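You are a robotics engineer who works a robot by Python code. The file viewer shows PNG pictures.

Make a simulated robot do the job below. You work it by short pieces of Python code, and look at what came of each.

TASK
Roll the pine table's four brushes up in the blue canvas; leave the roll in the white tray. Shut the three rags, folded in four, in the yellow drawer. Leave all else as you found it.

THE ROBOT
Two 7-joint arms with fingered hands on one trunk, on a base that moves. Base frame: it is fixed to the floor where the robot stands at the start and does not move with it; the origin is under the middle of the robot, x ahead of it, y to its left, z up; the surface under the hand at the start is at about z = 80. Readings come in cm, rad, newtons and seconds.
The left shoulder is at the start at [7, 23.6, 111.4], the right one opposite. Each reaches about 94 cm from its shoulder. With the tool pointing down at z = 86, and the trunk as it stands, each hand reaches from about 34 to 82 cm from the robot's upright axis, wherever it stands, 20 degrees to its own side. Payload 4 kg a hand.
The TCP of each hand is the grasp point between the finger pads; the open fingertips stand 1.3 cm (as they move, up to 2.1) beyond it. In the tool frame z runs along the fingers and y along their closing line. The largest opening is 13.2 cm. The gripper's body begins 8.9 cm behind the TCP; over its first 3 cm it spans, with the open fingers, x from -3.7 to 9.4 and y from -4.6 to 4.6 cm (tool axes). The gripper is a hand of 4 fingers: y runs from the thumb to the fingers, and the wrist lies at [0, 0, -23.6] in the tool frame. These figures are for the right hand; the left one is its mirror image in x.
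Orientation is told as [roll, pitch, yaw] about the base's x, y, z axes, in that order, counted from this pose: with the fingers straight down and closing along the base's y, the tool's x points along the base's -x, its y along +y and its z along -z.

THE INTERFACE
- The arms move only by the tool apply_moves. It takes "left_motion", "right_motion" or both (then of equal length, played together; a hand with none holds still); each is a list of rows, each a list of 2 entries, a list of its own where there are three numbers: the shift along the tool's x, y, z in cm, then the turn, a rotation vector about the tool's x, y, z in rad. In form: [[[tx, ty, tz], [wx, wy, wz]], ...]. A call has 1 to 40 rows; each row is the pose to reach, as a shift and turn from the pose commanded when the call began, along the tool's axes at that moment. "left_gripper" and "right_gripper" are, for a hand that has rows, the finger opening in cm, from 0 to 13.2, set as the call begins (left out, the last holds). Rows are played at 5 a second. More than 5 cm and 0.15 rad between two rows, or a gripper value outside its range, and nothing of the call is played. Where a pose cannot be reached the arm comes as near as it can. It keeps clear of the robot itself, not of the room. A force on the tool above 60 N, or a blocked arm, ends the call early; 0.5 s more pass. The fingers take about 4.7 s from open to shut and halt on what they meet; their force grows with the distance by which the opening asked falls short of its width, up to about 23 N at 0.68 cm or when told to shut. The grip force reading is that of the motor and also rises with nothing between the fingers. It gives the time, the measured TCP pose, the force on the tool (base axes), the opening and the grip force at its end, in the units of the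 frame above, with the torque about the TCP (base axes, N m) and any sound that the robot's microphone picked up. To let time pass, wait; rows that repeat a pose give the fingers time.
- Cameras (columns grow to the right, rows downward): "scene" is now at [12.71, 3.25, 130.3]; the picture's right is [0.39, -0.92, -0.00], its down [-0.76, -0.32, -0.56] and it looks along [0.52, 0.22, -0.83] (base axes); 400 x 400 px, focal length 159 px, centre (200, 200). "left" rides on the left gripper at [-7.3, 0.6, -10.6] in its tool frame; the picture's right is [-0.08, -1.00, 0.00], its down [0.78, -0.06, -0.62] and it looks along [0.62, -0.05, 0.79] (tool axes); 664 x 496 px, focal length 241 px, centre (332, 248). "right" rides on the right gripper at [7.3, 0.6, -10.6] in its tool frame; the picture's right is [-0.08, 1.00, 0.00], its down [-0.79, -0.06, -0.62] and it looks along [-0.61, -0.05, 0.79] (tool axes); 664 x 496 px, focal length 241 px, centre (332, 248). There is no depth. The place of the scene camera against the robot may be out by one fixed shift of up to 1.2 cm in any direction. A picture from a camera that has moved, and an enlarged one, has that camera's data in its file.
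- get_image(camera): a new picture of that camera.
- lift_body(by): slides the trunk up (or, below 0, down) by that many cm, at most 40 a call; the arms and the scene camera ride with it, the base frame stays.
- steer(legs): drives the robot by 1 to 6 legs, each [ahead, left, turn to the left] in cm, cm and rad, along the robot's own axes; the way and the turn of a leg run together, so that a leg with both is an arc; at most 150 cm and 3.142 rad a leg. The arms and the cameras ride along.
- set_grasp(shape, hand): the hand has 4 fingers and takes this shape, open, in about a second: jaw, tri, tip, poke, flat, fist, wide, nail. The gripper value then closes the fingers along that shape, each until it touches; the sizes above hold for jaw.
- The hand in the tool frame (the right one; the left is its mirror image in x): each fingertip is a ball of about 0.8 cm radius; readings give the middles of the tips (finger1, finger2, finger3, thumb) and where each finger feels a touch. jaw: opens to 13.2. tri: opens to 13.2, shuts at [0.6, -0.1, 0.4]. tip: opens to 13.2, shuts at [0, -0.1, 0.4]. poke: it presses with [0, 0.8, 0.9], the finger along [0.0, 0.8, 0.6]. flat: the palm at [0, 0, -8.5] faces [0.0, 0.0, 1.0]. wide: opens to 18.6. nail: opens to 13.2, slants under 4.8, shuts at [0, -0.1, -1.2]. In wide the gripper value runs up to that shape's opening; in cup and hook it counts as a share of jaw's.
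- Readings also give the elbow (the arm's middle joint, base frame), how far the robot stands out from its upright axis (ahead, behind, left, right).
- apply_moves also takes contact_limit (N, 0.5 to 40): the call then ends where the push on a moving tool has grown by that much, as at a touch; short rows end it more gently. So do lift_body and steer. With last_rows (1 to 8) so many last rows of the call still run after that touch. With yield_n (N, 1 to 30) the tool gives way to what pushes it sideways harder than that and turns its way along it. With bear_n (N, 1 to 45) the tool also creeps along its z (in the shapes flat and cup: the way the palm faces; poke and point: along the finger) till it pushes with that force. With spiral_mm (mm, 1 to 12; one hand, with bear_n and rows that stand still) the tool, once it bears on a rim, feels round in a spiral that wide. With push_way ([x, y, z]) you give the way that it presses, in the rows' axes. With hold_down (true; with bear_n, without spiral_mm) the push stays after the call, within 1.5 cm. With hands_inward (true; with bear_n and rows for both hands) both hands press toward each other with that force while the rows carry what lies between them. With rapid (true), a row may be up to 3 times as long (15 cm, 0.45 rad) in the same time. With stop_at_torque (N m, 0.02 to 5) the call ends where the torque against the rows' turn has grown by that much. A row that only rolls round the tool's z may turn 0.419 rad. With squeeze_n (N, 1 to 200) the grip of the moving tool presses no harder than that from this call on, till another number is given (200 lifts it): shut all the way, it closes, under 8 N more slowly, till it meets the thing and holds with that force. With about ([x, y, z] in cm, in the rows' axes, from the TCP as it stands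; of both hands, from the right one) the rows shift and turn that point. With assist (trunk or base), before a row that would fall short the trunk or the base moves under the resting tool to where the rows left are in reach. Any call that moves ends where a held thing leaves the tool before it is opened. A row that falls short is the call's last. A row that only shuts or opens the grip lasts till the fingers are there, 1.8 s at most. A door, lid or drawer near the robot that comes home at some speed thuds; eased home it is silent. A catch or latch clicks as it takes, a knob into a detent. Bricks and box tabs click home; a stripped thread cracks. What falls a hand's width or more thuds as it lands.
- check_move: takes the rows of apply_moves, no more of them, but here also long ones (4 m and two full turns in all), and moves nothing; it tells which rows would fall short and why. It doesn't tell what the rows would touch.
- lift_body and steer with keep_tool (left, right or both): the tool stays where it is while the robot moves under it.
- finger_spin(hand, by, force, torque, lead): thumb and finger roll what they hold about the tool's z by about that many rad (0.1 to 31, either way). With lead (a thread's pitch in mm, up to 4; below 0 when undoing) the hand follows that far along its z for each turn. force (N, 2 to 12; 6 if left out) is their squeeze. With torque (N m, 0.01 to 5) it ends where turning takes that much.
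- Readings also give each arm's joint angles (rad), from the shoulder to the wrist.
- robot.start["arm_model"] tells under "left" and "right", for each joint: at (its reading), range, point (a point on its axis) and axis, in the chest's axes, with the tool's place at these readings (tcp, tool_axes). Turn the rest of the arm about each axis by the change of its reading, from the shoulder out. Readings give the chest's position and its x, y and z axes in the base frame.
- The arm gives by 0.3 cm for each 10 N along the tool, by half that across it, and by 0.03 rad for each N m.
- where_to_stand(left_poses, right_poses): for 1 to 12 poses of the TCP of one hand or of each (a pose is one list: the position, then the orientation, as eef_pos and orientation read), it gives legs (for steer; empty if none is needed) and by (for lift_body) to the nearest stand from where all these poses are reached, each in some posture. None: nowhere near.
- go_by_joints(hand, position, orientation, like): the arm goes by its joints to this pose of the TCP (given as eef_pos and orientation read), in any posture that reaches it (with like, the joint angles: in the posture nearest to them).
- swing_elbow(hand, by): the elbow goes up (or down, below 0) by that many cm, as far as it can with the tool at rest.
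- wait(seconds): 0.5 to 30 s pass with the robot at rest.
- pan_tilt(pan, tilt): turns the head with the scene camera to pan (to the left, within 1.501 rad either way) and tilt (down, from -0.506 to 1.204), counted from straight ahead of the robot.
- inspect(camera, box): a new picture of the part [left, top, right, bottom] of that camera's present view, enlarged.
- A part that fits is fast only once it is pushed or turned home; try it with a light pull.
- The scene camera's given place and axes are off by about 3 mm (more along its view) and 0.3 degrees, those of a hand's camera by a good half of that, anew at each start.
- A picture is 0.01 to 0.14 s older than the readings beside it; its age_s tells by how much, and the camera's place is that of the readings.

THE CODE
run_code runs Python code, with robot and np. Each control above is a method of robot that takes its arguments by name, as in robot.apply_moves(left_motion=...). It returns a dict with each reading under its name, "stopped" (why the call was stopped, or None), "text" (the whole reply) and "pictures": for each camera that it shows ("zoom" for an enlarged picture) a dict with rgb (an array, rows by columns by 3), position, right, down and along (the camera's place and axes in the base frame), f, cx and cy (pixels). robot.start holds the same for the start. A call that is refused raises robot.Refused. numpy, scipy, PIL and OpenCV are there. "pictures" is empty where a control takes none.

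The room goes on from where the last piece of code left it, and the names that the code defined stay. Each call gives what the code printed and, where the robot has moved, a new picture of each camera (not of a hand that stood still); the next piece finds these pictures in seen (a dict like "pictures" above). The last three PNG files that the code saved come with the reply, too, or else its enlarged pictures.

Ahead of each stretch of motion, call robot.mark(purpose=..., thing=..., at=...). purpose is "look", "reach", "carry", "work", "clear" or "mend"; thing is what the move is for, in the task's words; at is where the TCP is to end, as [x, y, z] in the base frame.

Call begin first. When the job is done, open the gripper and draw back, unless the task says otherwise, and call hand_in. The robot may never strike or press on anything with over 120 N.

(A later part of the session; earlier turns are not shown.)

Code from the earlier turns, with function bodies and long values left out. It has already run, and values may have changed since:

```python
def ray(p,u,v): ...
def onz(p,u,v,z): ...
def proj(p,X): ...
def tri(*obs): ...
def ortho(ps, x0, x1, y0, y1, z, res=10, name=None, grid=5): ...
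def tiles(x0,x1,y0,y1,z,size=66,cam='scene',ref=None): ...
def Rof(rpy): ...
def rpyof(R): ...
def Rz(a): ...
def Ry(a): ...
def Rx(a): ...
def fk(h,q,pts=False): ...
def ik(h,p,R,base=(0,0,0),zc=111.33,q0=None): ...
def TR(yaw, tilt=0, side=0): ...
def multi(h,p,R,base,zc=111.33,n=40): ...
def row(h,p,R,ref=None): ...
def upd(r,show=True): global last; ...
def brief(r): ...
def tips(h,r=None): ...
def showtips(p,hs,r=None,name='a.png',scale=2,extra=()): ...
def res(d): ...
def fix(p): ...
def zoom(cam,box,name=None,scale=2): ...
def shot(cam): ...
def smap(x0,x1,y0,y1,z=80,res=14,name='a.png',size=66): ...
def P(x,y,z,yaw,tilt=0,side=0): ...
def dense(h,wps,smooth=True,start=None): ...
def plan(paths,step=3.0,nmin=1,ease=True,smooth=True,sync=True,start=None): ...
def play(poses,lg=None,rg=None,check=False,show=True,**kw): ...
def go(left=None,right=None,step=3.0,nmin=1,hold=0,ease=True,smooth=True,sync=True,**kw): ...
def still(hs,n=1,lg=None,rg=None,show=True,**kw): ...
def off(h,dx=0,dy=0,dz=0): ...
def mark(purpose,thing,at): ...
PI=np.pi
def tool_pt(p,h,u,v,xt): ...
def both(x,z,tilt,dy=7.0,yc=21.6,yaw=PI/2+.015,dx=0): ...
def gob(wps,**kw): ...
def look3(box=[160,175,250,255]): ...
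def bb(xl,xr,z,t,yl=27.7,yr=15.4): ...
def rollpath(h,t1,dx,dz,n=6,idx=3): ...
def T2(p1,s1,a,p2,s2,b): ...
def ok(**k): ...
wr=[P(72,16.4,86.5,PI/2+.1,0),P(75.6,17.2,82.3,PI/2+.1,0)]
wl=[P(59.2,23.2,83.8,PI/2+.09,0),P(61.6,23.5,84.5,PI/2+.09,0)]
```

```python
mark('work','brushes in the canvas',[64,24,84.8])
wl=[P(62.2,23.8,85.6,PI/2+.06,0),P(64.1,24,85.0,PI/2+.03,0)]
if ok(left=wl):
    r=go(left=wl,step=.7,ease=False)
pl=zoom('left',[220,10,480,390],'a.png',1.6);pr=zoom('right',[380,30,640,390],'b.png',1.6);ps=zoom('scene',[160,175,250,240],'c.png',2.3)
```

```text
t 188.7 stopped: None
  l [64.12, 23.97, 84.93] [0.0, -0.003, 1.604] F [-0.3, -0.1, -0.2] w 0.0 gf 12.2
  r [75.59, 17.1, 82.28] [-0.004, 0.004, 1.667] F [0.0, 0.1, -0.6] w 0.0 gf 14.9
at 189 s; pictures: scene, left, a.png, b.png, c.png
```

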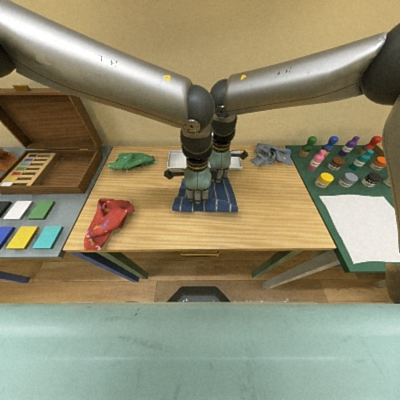

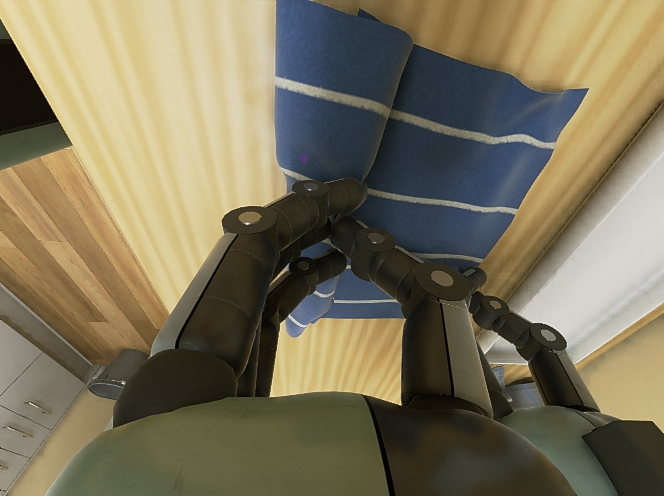

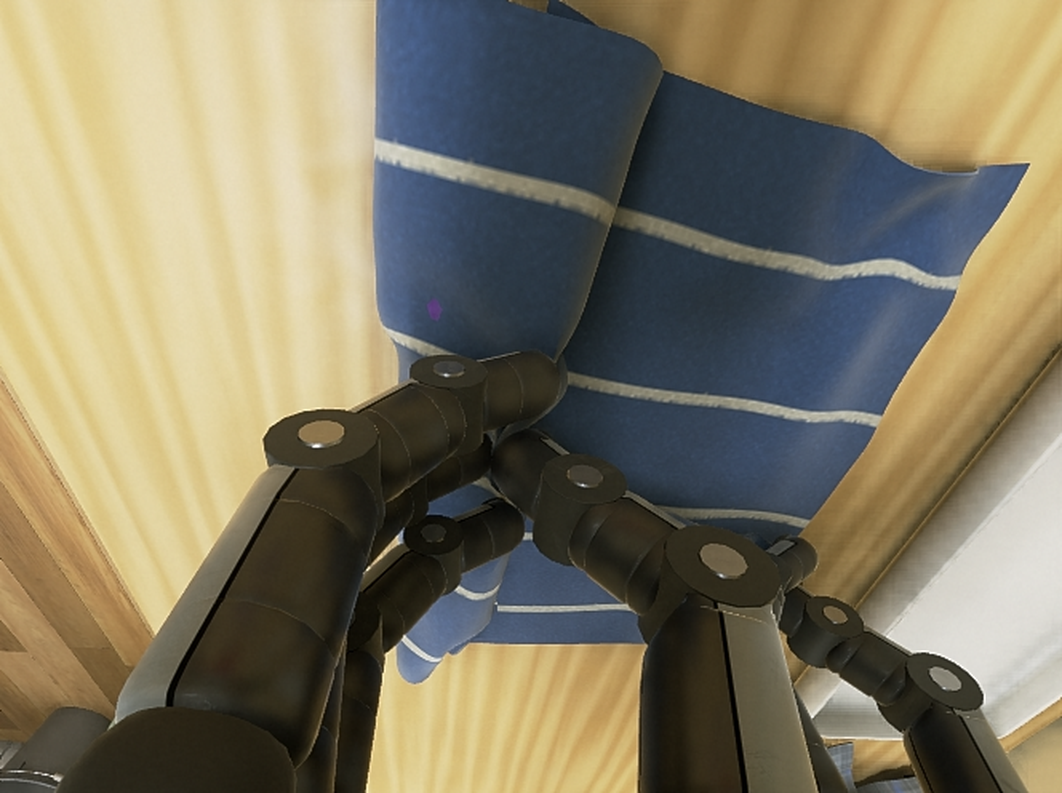

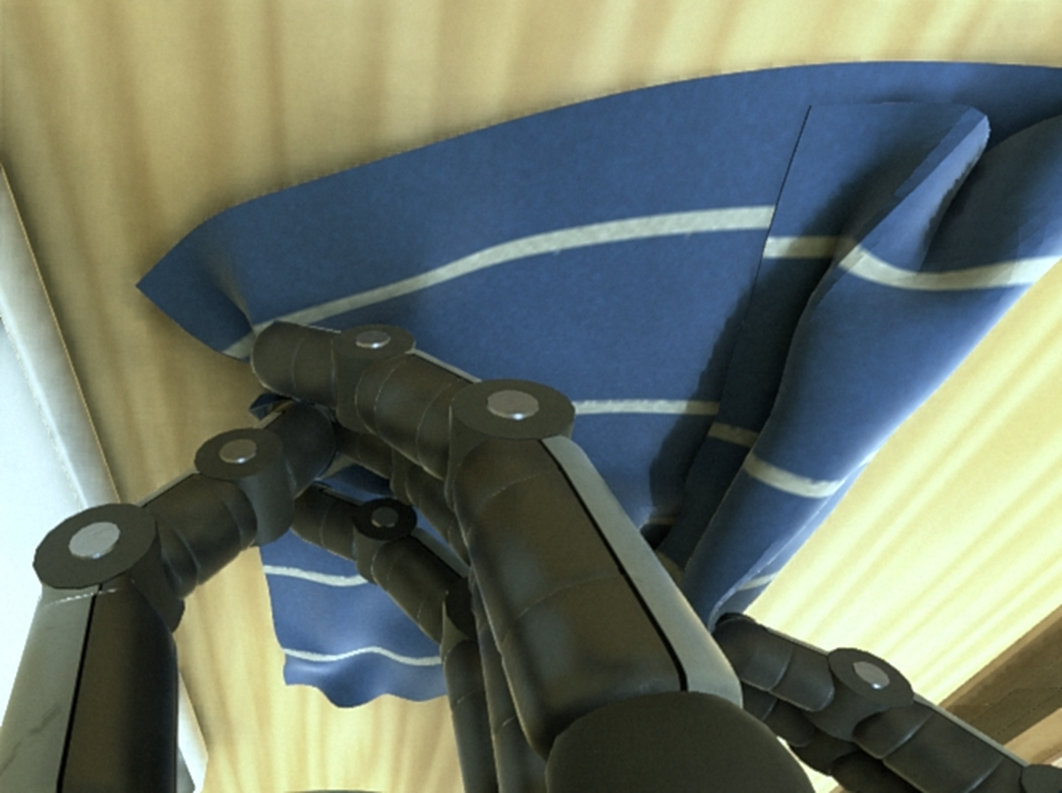

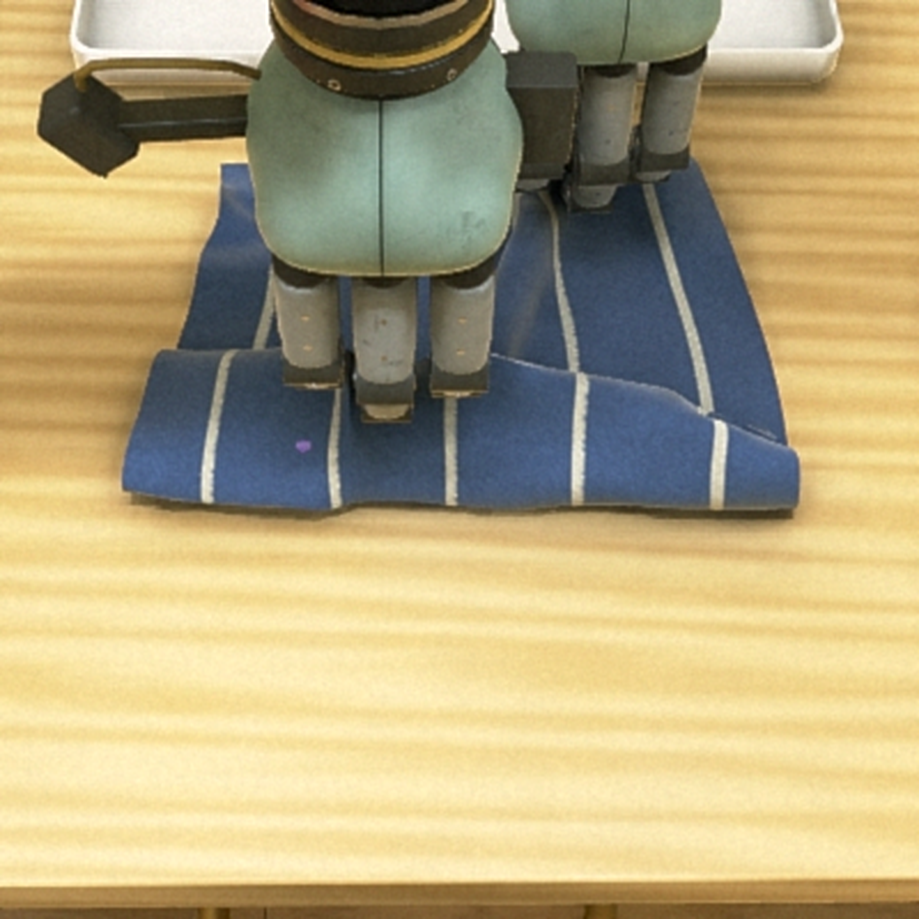

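```python
p2=zoom('left',[300,0,420,80],'a.png',1.4)
for z in(80.2,81,82): print(z,onz(pl,553/1.6,3/1.6,z))
print('crest L end',T2(ps,2.3,(158,351),pl,1.6,(655,55)))
print('s1 crest',T2(ps,2.3,(229,351),pl,1.6,(612,213)))
print('s1 near',T2(ps,2.3,(208,490),pl,1.6,(378,151)))
p3=zoom('right',[440,180,560,320],'b.png',1.6)
```

```text
80.2 [64.34 33.01 80.2 ]
81 [64.28 32.91 81.  ]
82 [64.21 32.79 82.  ]
crest L end (array([66.36, 32.46, 81.97]), 0.2)
s1 crest (array([65.95, 29.71, 82.83]), 0.23)
s1 near (array([60.67, 30.09, 81.62]), 0.1)
at 189 s; pictures: a.png, b.png
```

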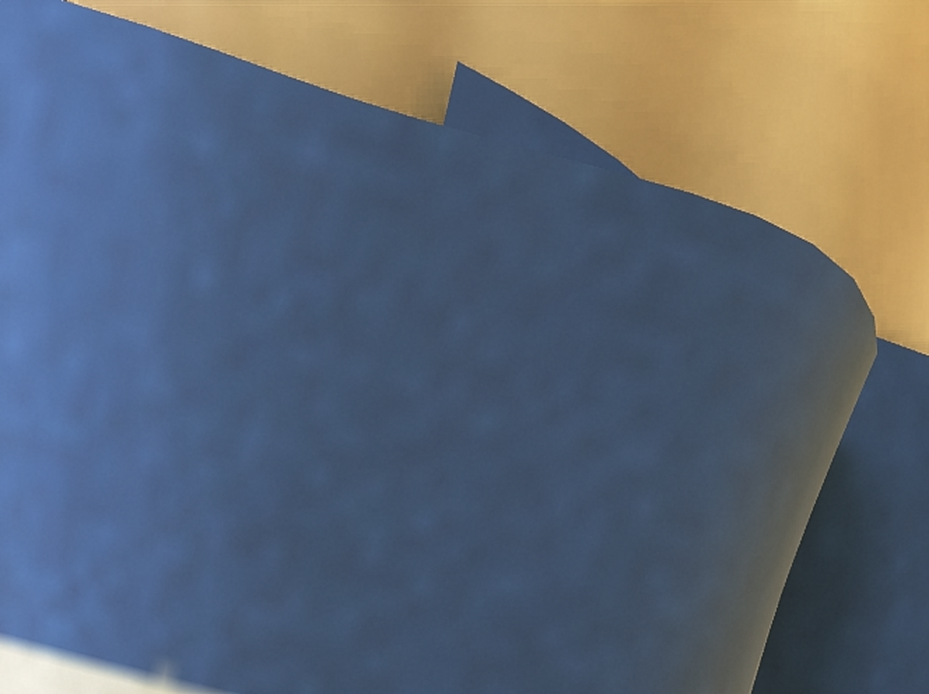

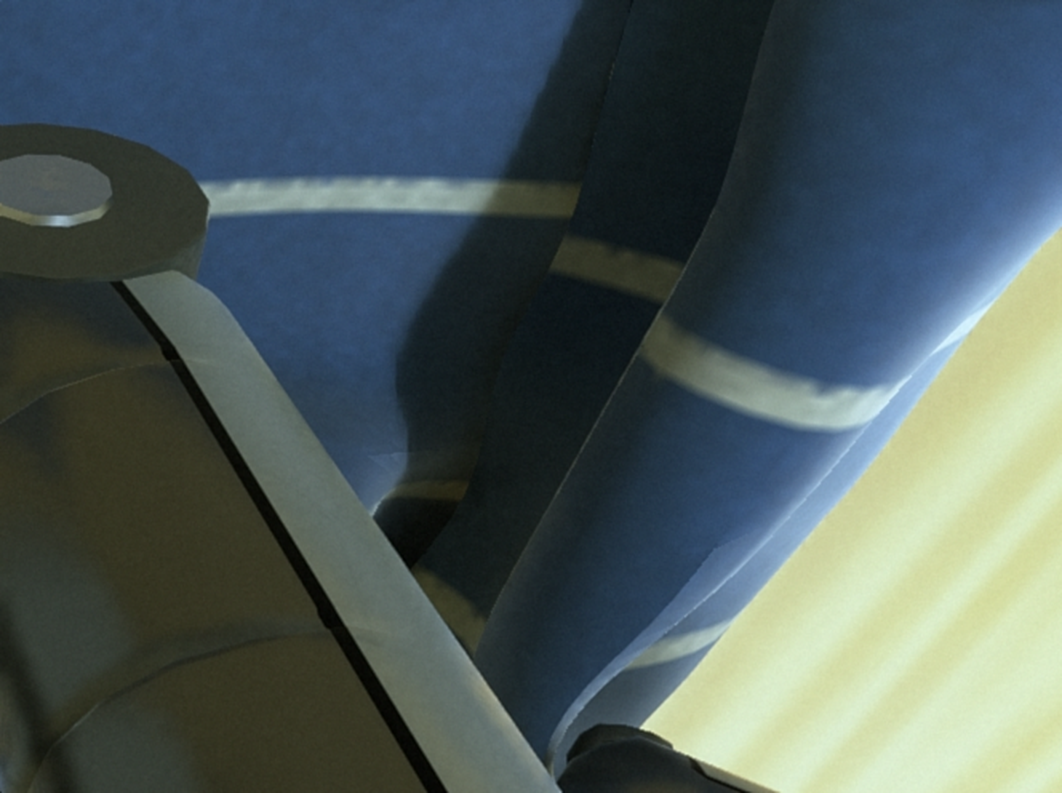

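```python
r=go(left=P(63.9,24.2,83.3,PI/2+.03,0),step=.7,ease=False,show=False)
mark('clear','brushes in the canvas',[64,25,86])
r=go(left=P(63.8,24.6,84.6,PI/2+.03,0),lg=3,nmin=5,ease=False,show=False)
mark('reach','blue canvas',[73,31,86])
wl=[P(65,28,87,PI/2,0),P(72.5,31.5,86,PI/2,0)]
if ok(left=wl): r=go(left=wl,lg=4.8,step=2.6)
pl=zoom('left',[60,70,460,390],'a.png',1.6);Lc=shot('left');ortho([Lc],58,84,14,40,80.2,res=30,name='b.png');T=smap(54,84,3,41,80.3,res=24,name='c.png')
```

```text
t 192.8 stopped: None
  l [72.5, 31.55, 86.07] [-0.002, 0.0, 1.573] F [-0.1, -0.1, -0.1] w 4.76 gf 0.0
  r [75.57, 17.12, 82.3] [-0.004, 0.005, 1.667] F [0.0, 0.1, -0.3] w 0.0 gf 14.3
at 193 s; pictures: scene, left, a.png, b.png, c.png
```

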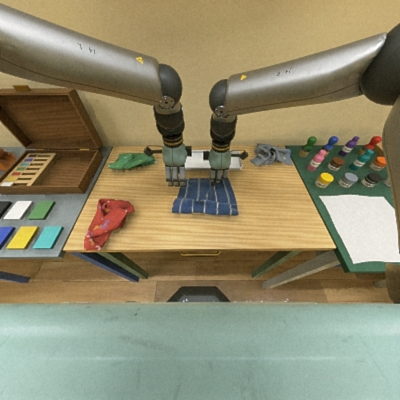

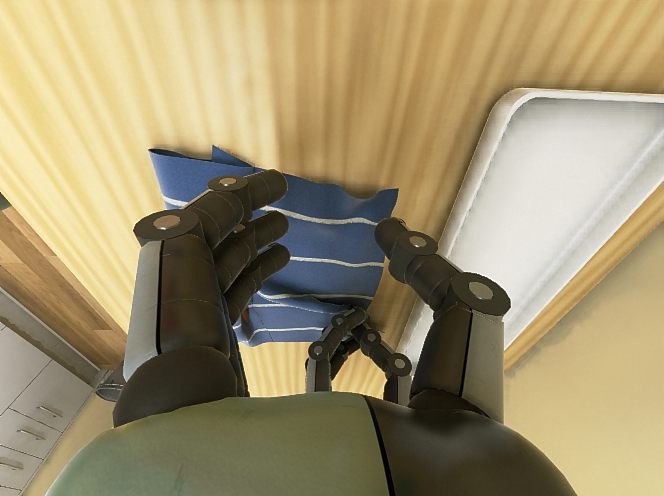

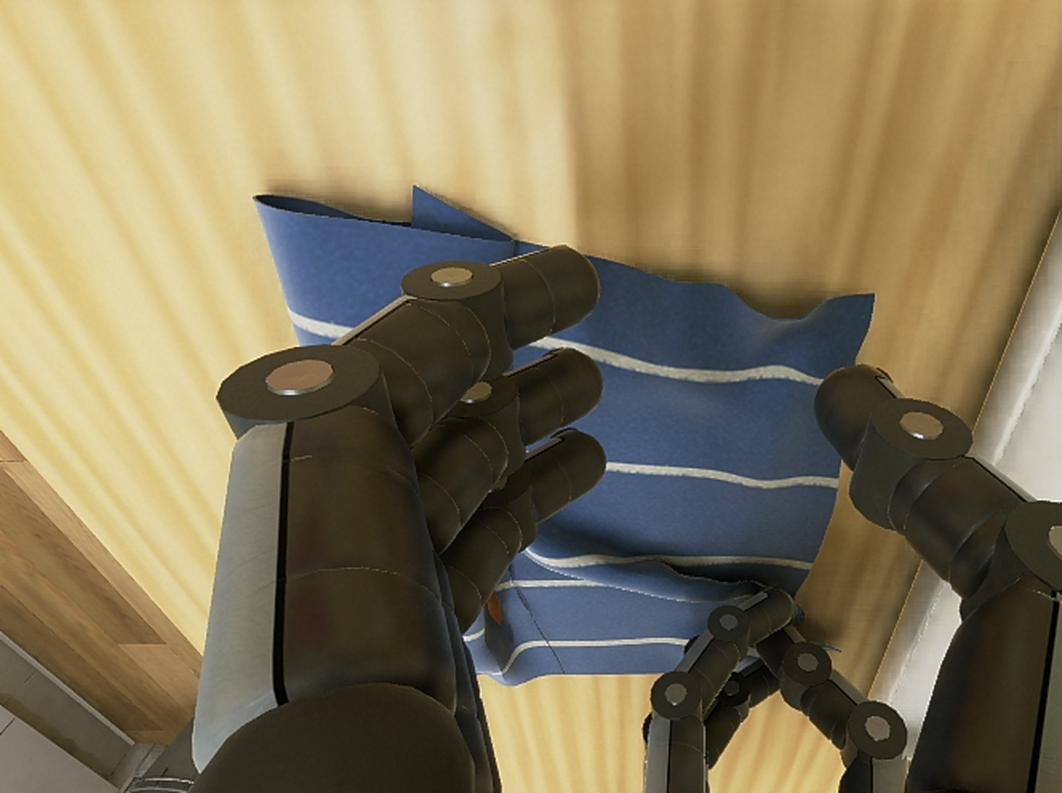

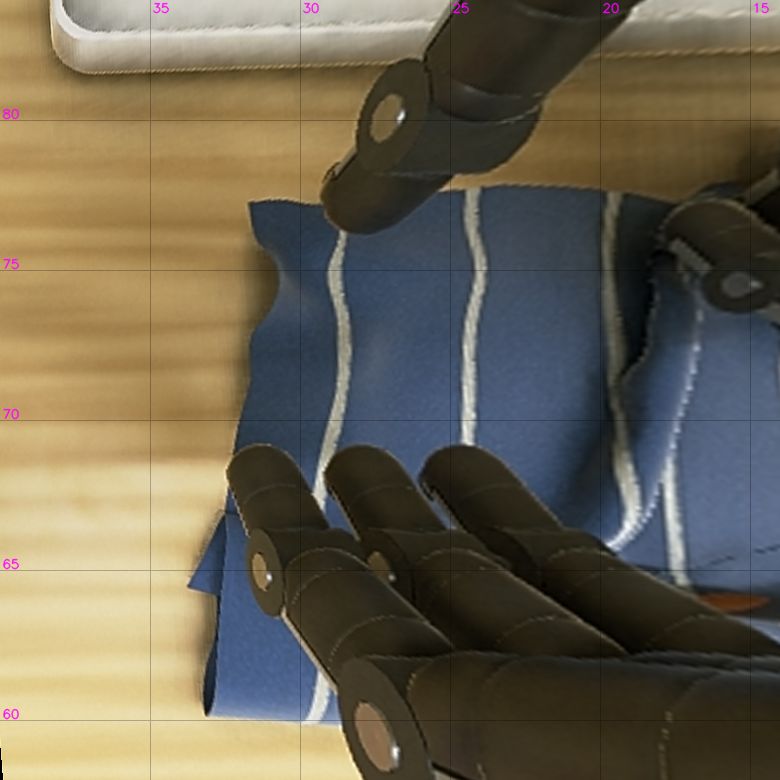

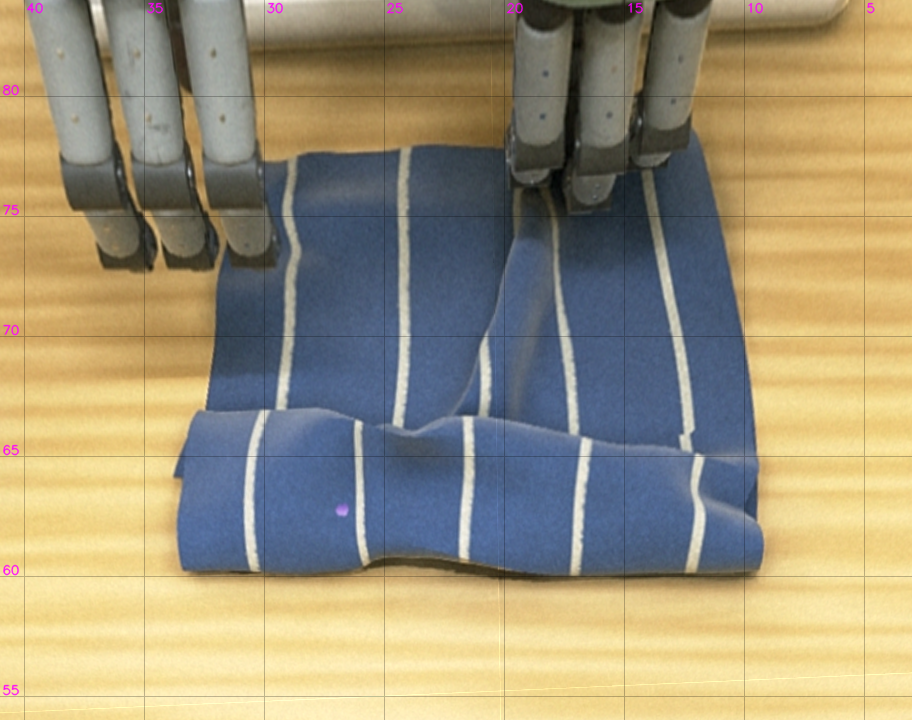

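```python
mark('reach','blue canvas',[75.1,28.6,81.3])
wl=[P(74.6,29.2,83.6,PI/2+.04,.01),P(75.1,28.7,81.5,PI/2+.05,.012)];wr=[P(75.5,16.5,82.2,PI/2+.09,0),P(75.4,16.2,82.1,PI/2+.09,0)]
if ok(left=wl,right=wr):
    r=go(left=wl,right=wr,lg=4.0,step=1.6,show=False)
    r=still(['left'],4,bear_n=6)
    r=still(['left'],4,lg=1.3,bear_n=6,squeeze_n=14)
    zoom('left',[230,120,460,360],'a.png',1.4);zoom('right',[250,250,420,400],'b.png',1.2)
```

```text
t 195.6 stopped: None
  l [75.1, 28.62, 81.2] [0.01, -0.002, 1.618] F [-0.7, 0.5, 6.1] w 4.15 gf 0.1
  r [75.41, 16.15, 82.09] [-0.003, -0.005, 1.658] F [0.2, 0.2, -0.3] w 0.0 gf 13.5
   | left_touch: [-, -, -, [-0.03, -3.34, 1.43]]
t 197.5 stopped: None
  l [75.05, 28.62, 81.11] [0.012, 0.0, 1.618] F [-1.6, -0.2, 7.9] w 1.09 gf 2.7
  r [75.4, 16.13, 82.11] [-0.003, -0.005, 1.658] F [-0.2, 0.2, -0.4] w 0.0 gf 14.0
at 198 s; pictures: scene, right, left, a.png, b.png
```

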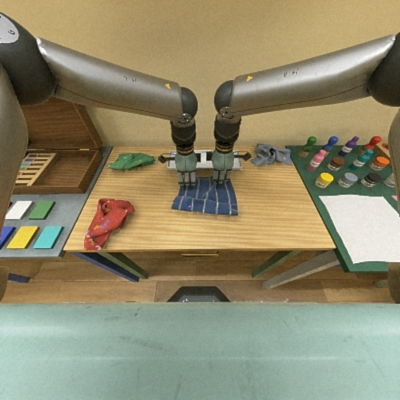

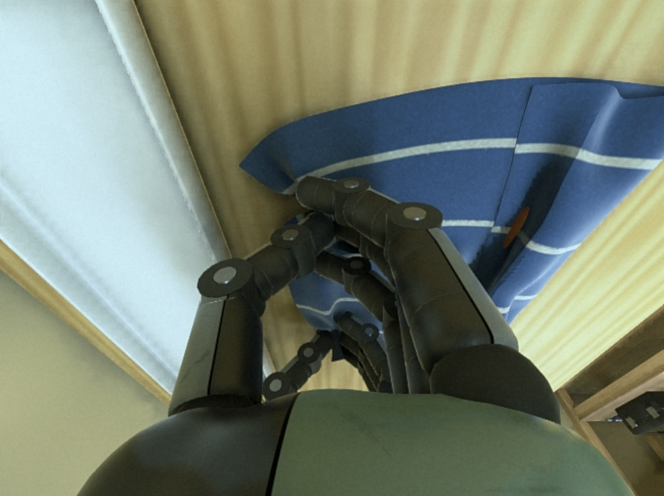

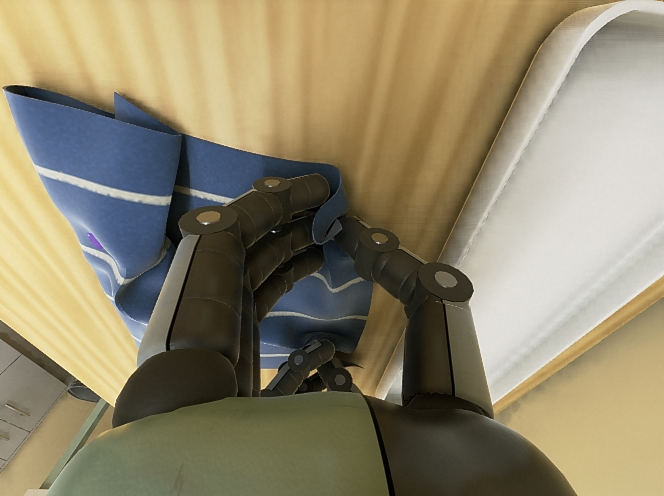

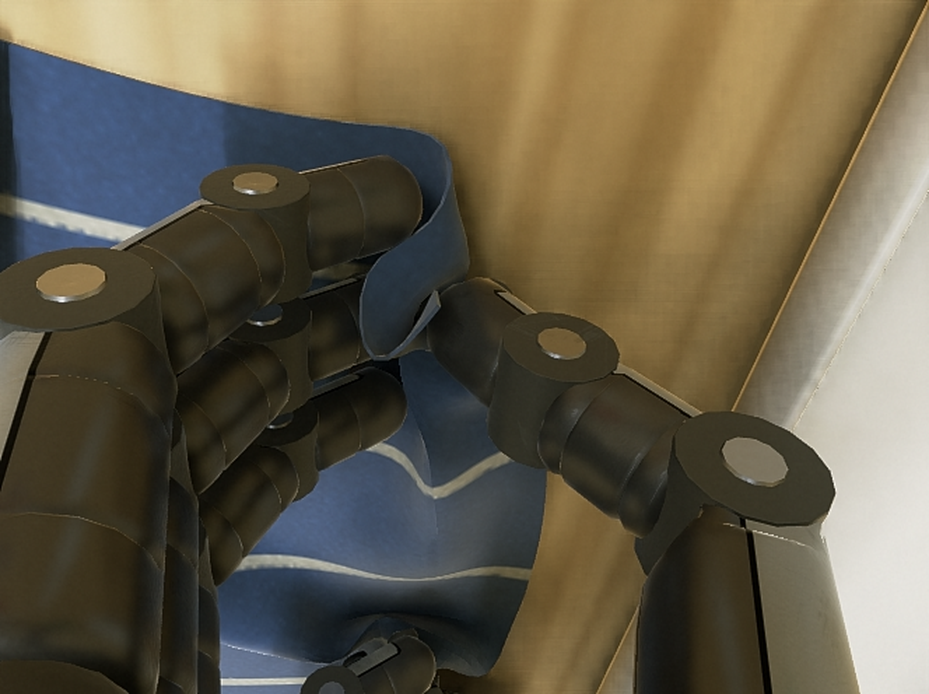

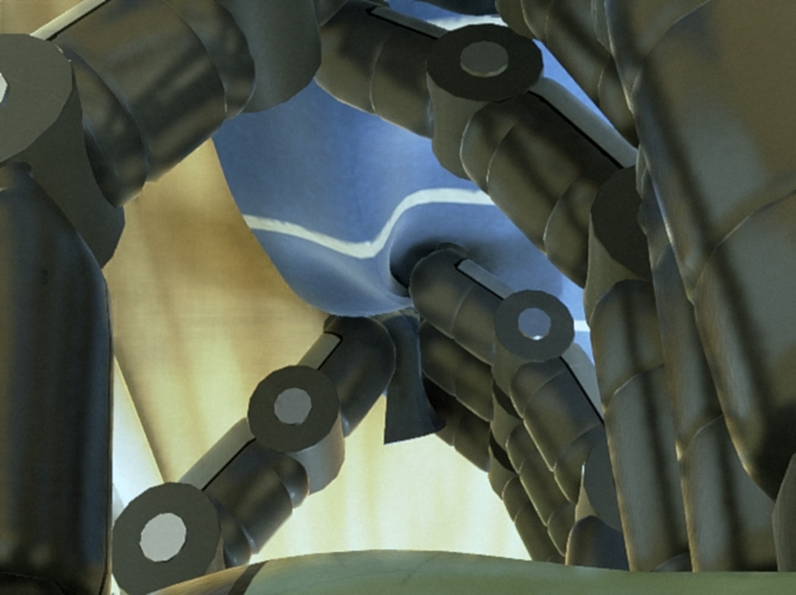

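```python
r=go(left=off('left',dz=.15),nmin=4,ease=False,lg=0,squeeze_n=14,show=False)
mark('work','blue canvas',[69,28.4,87.6])
wl=[P(74,28.5,84,PI/2+.04,0),P(69.5,28.4,87.6,PI/2+.02,-.08)];wr=[P(74.2,16,85,PI/2+.07,0),P(69,15.6,89.3,PI/2+.03,-.08)]
if ok(left=wl,right=wr): r=go(left=wl,right=wr,step=1.5)
pl=zoom('left',[130,50,460,390],'a.png',1.3);pr=zoom('right',[200,30,630,390],'b.png',1.3);ps=zoom('scene',[160,165,250,235],'c.png',2.5)
```

```text
t 201.7 stopped: None
  l [69.43, 28.36, 87.48] [-0.073, 0.0, 1.593] F [-0.1, 0.1, -0.2] w 0.0 gf 13.5
  r [68.98, 15.59, 89.31] [-0.075, 0.011, 1.605] F [0.0, 0.5, -0.9] w 0.0 gf 13.5
at 202 s; pictures: scene, right, left, a.png, b.png, c.png
```

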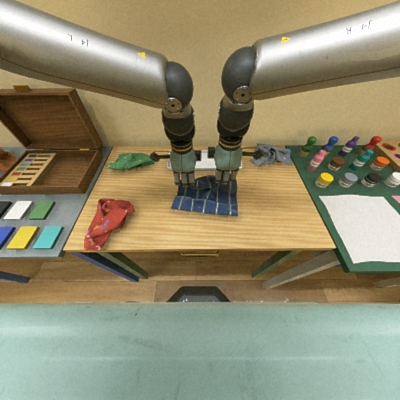

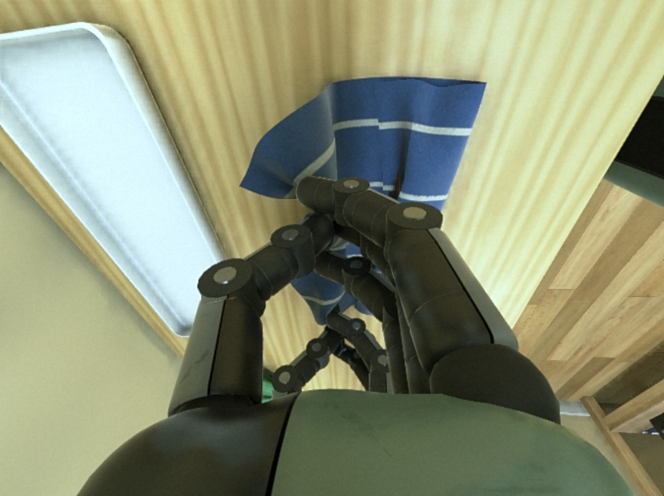

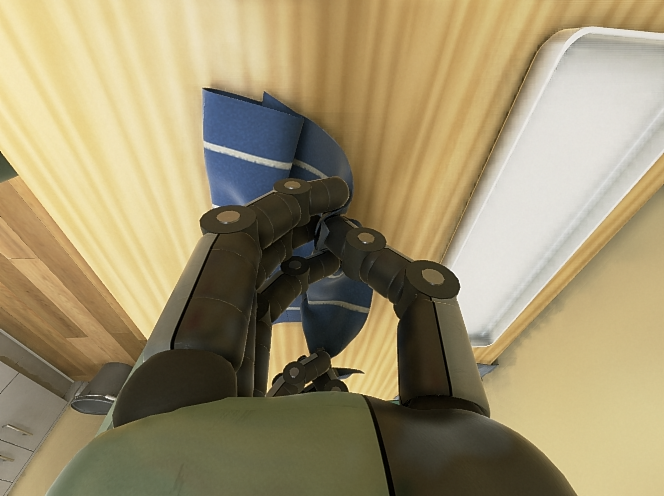

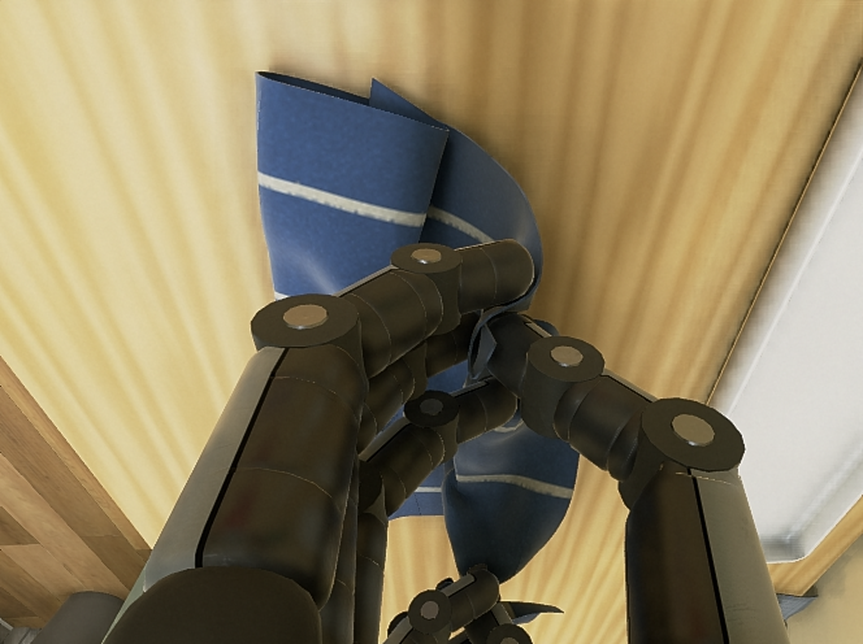

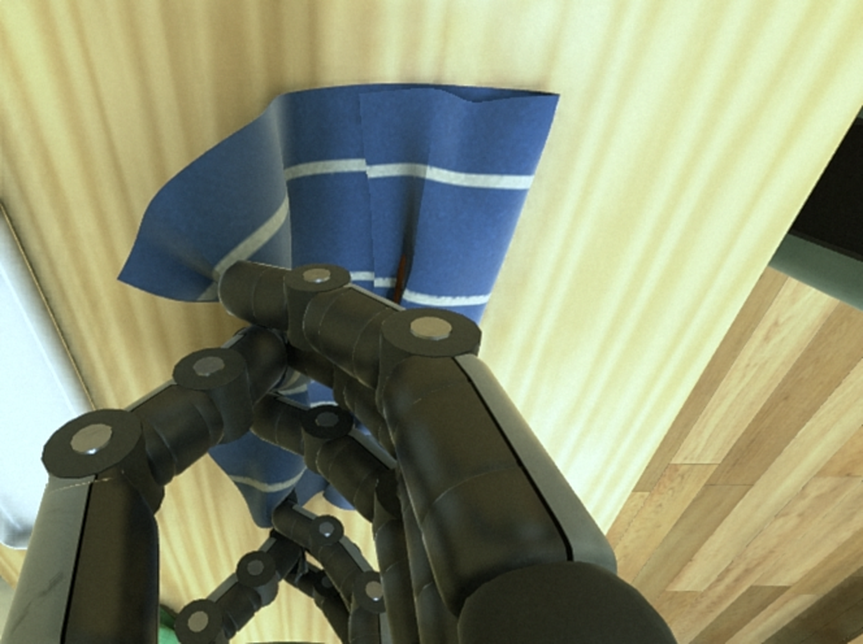

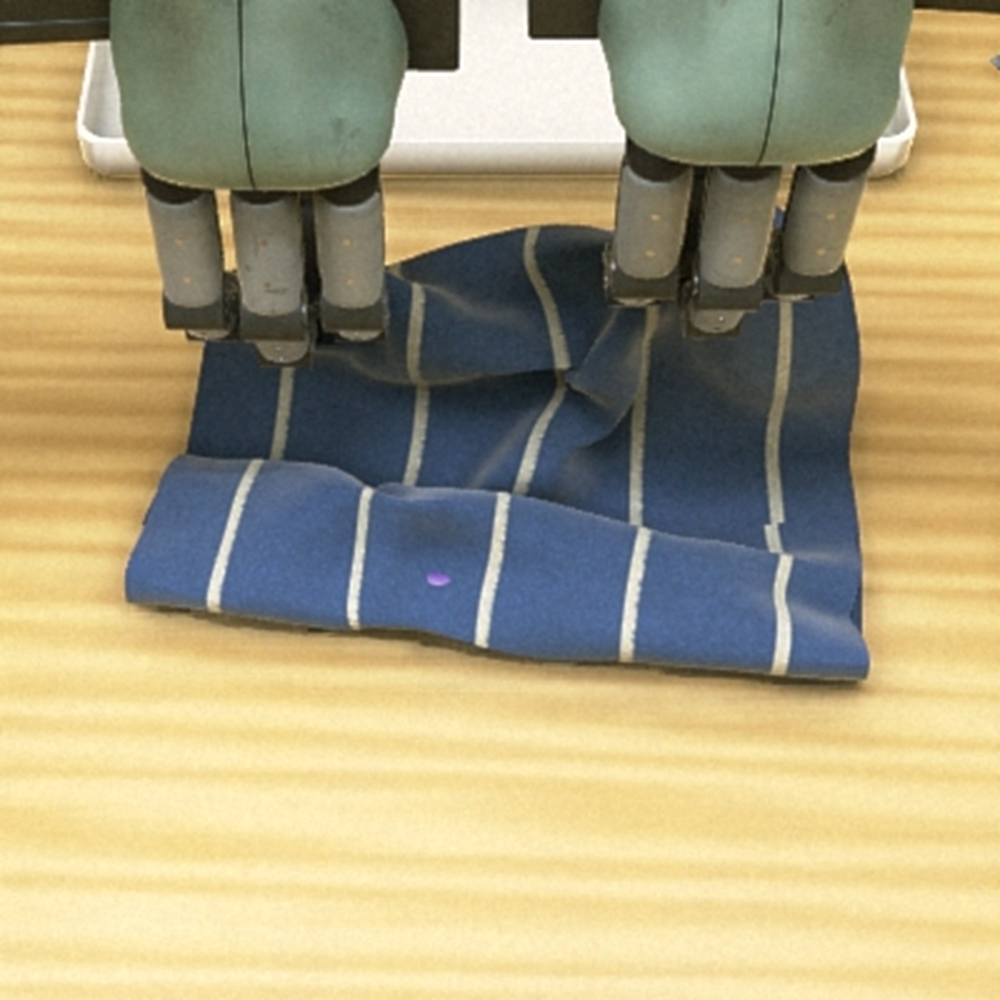

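```python
mark('work','blue canvas',[60.2,30.2,83.2])
wl=[P(65.3,29.5,87.4,PI/2-.04,-.22),P(61.8,30,85.2,PI/2-.1,-.35),P(60.3,30.2,83.4,PI/2-.12,-.38)]
wr=[P(62.5,15.7,89.3,PI/2-.04,-.22),P(57.6,16.3,86,PI/2-.1,-.35),P(55.6,16.6,82.8,PI/2-.12,-.38)]
if ok(left=wl,right=wr): r=go(left=wl,right=wr,step=1.4)
pl=zoom('left',[200,30,560,390],'a.png',1.4);pr=zoom('right',[100,30,460,390],'b.png',1.4);ps=zoom('scene',[160,170,250,240],'c.png',2.5)
```

```text
t 204.9 stopped: None
  l [60.28, 30.26, 83.3] [-0.382, -0.044, 1.461] F [-0.2, 0.4, 0.0] w 0.0 gf 14.2
  r [55.59, 16.79, 82.76] [-0.379, -0.047, 1.462] F [-1.0, 0.9, -2.0] w 0.0 gf 13.7
at 205 s; pictures: scene, right, left, a.png, b.png, c.png
```

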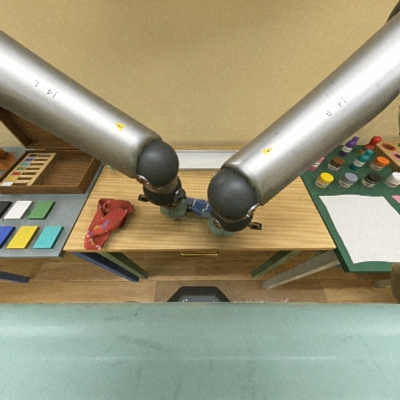

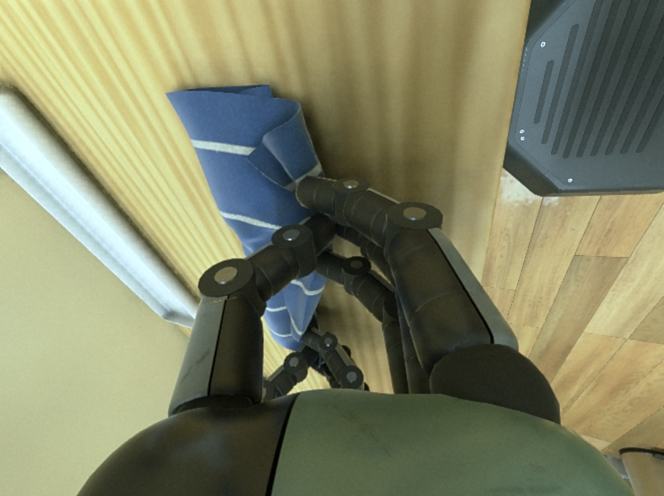

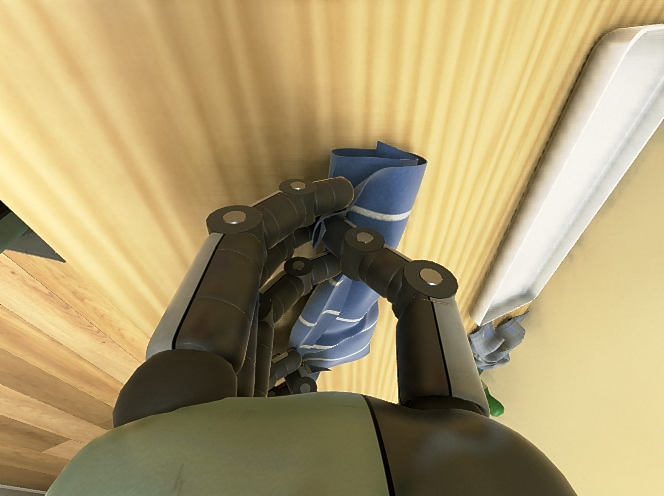

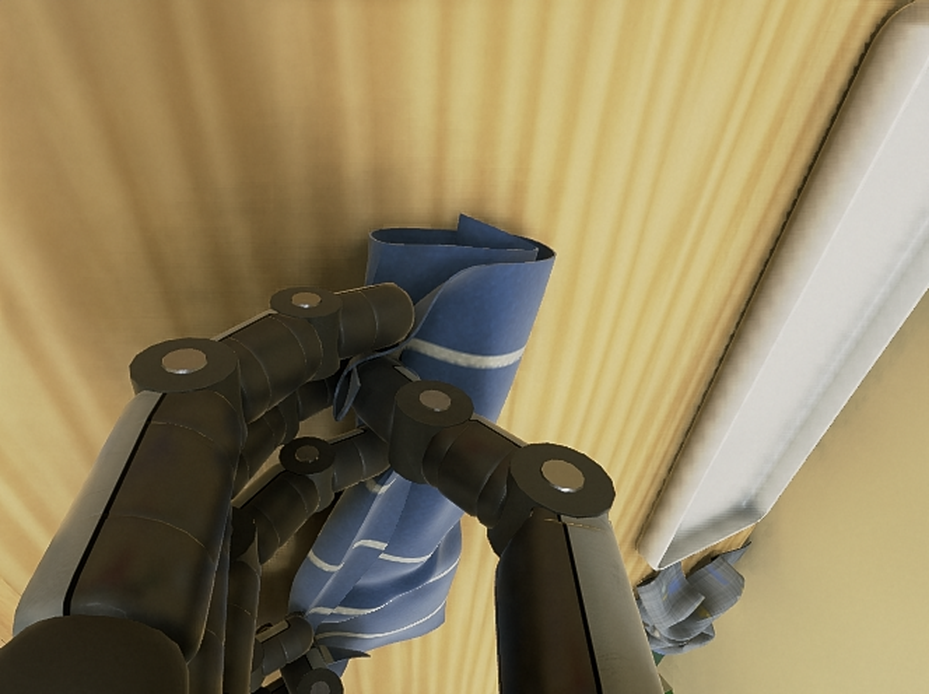

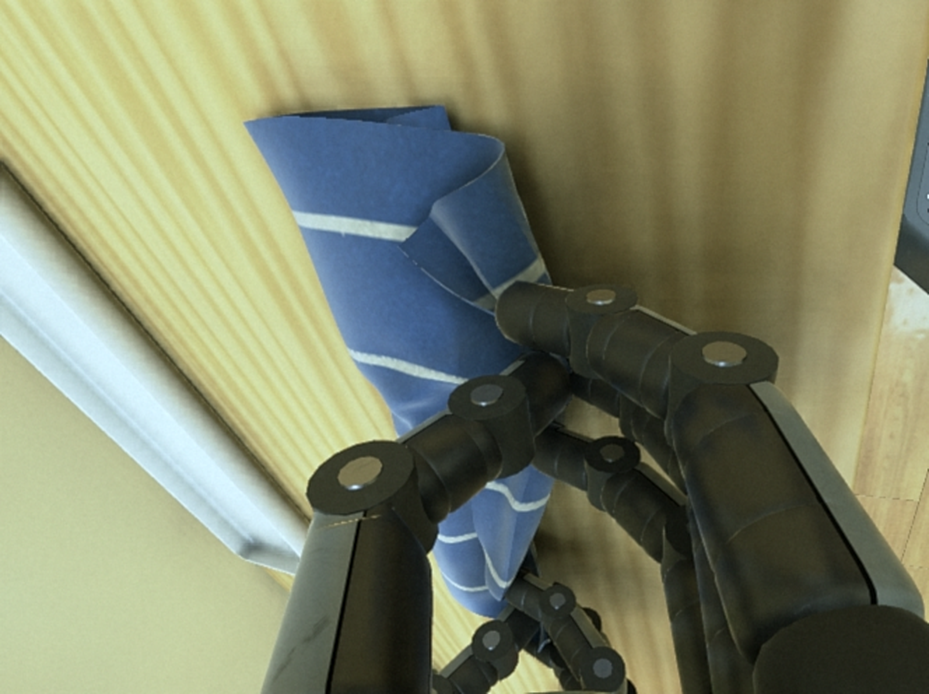

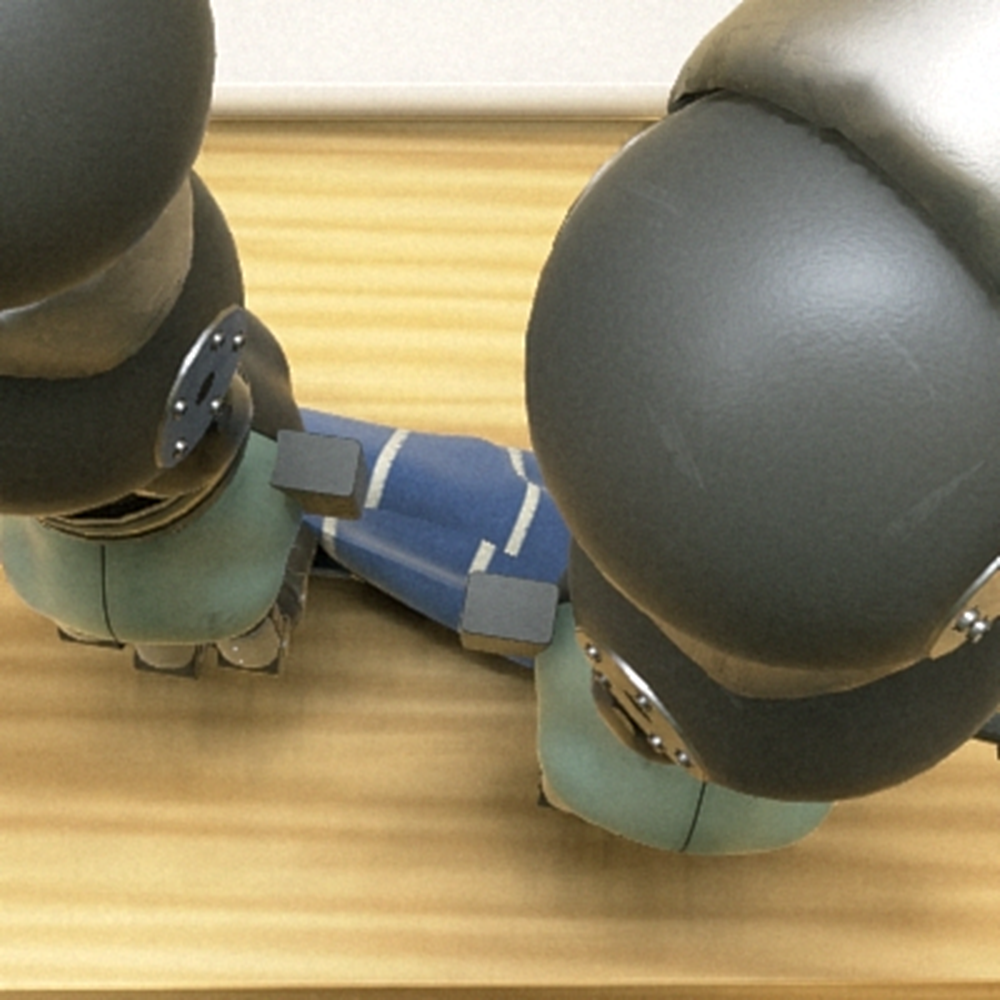

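```python
mark('clear','blue canvas',[62.5,28.5,87.5])
r=go(left=P(59.6,30.3,84.2,PI/2-.12,-.33),right=P(55.1,16.7,83.6,PI/2-.12,-.33),lg=3,rg=3,nmin=5,ease=False,show=False)
wl=[P(60.5,30,86.5,PI/2-.12,-.15),P(63.5,28.5,87.5,PI/2-.12,0)];wr=[P(56.5,16,86.5,PI/2-.12,-.15),P(61,14.8,87.5,PI/2-.12,0)]
if ok(left=wl,right=wr): r=go(left=wl,right=wr,lg=7.5,rg=7.5,step=2)
pl=zoom('left',[200,30,480,390],'a.png',1.6);pr=zoom('right',[180,30,460,390],'b.png',1.6);T=smap(50,76,3,41,81,res=26,name='c.png')
```

```text
t 208.3 stopped: None
  l [63.46, 28.51, 87.49] [0.002, 0.007, 1.45] F [-0.1, 0.0, -0.1] w 7.38 gf 0.1
  r [60.95, 14.73, 87.5] [0.004, -0.002, 1.45] F [-0.3, 0.1, -0.8] w 7.38 gf 0.0
at 208 s; pictures: scene, right, left, a.png, b.png, c.png
```

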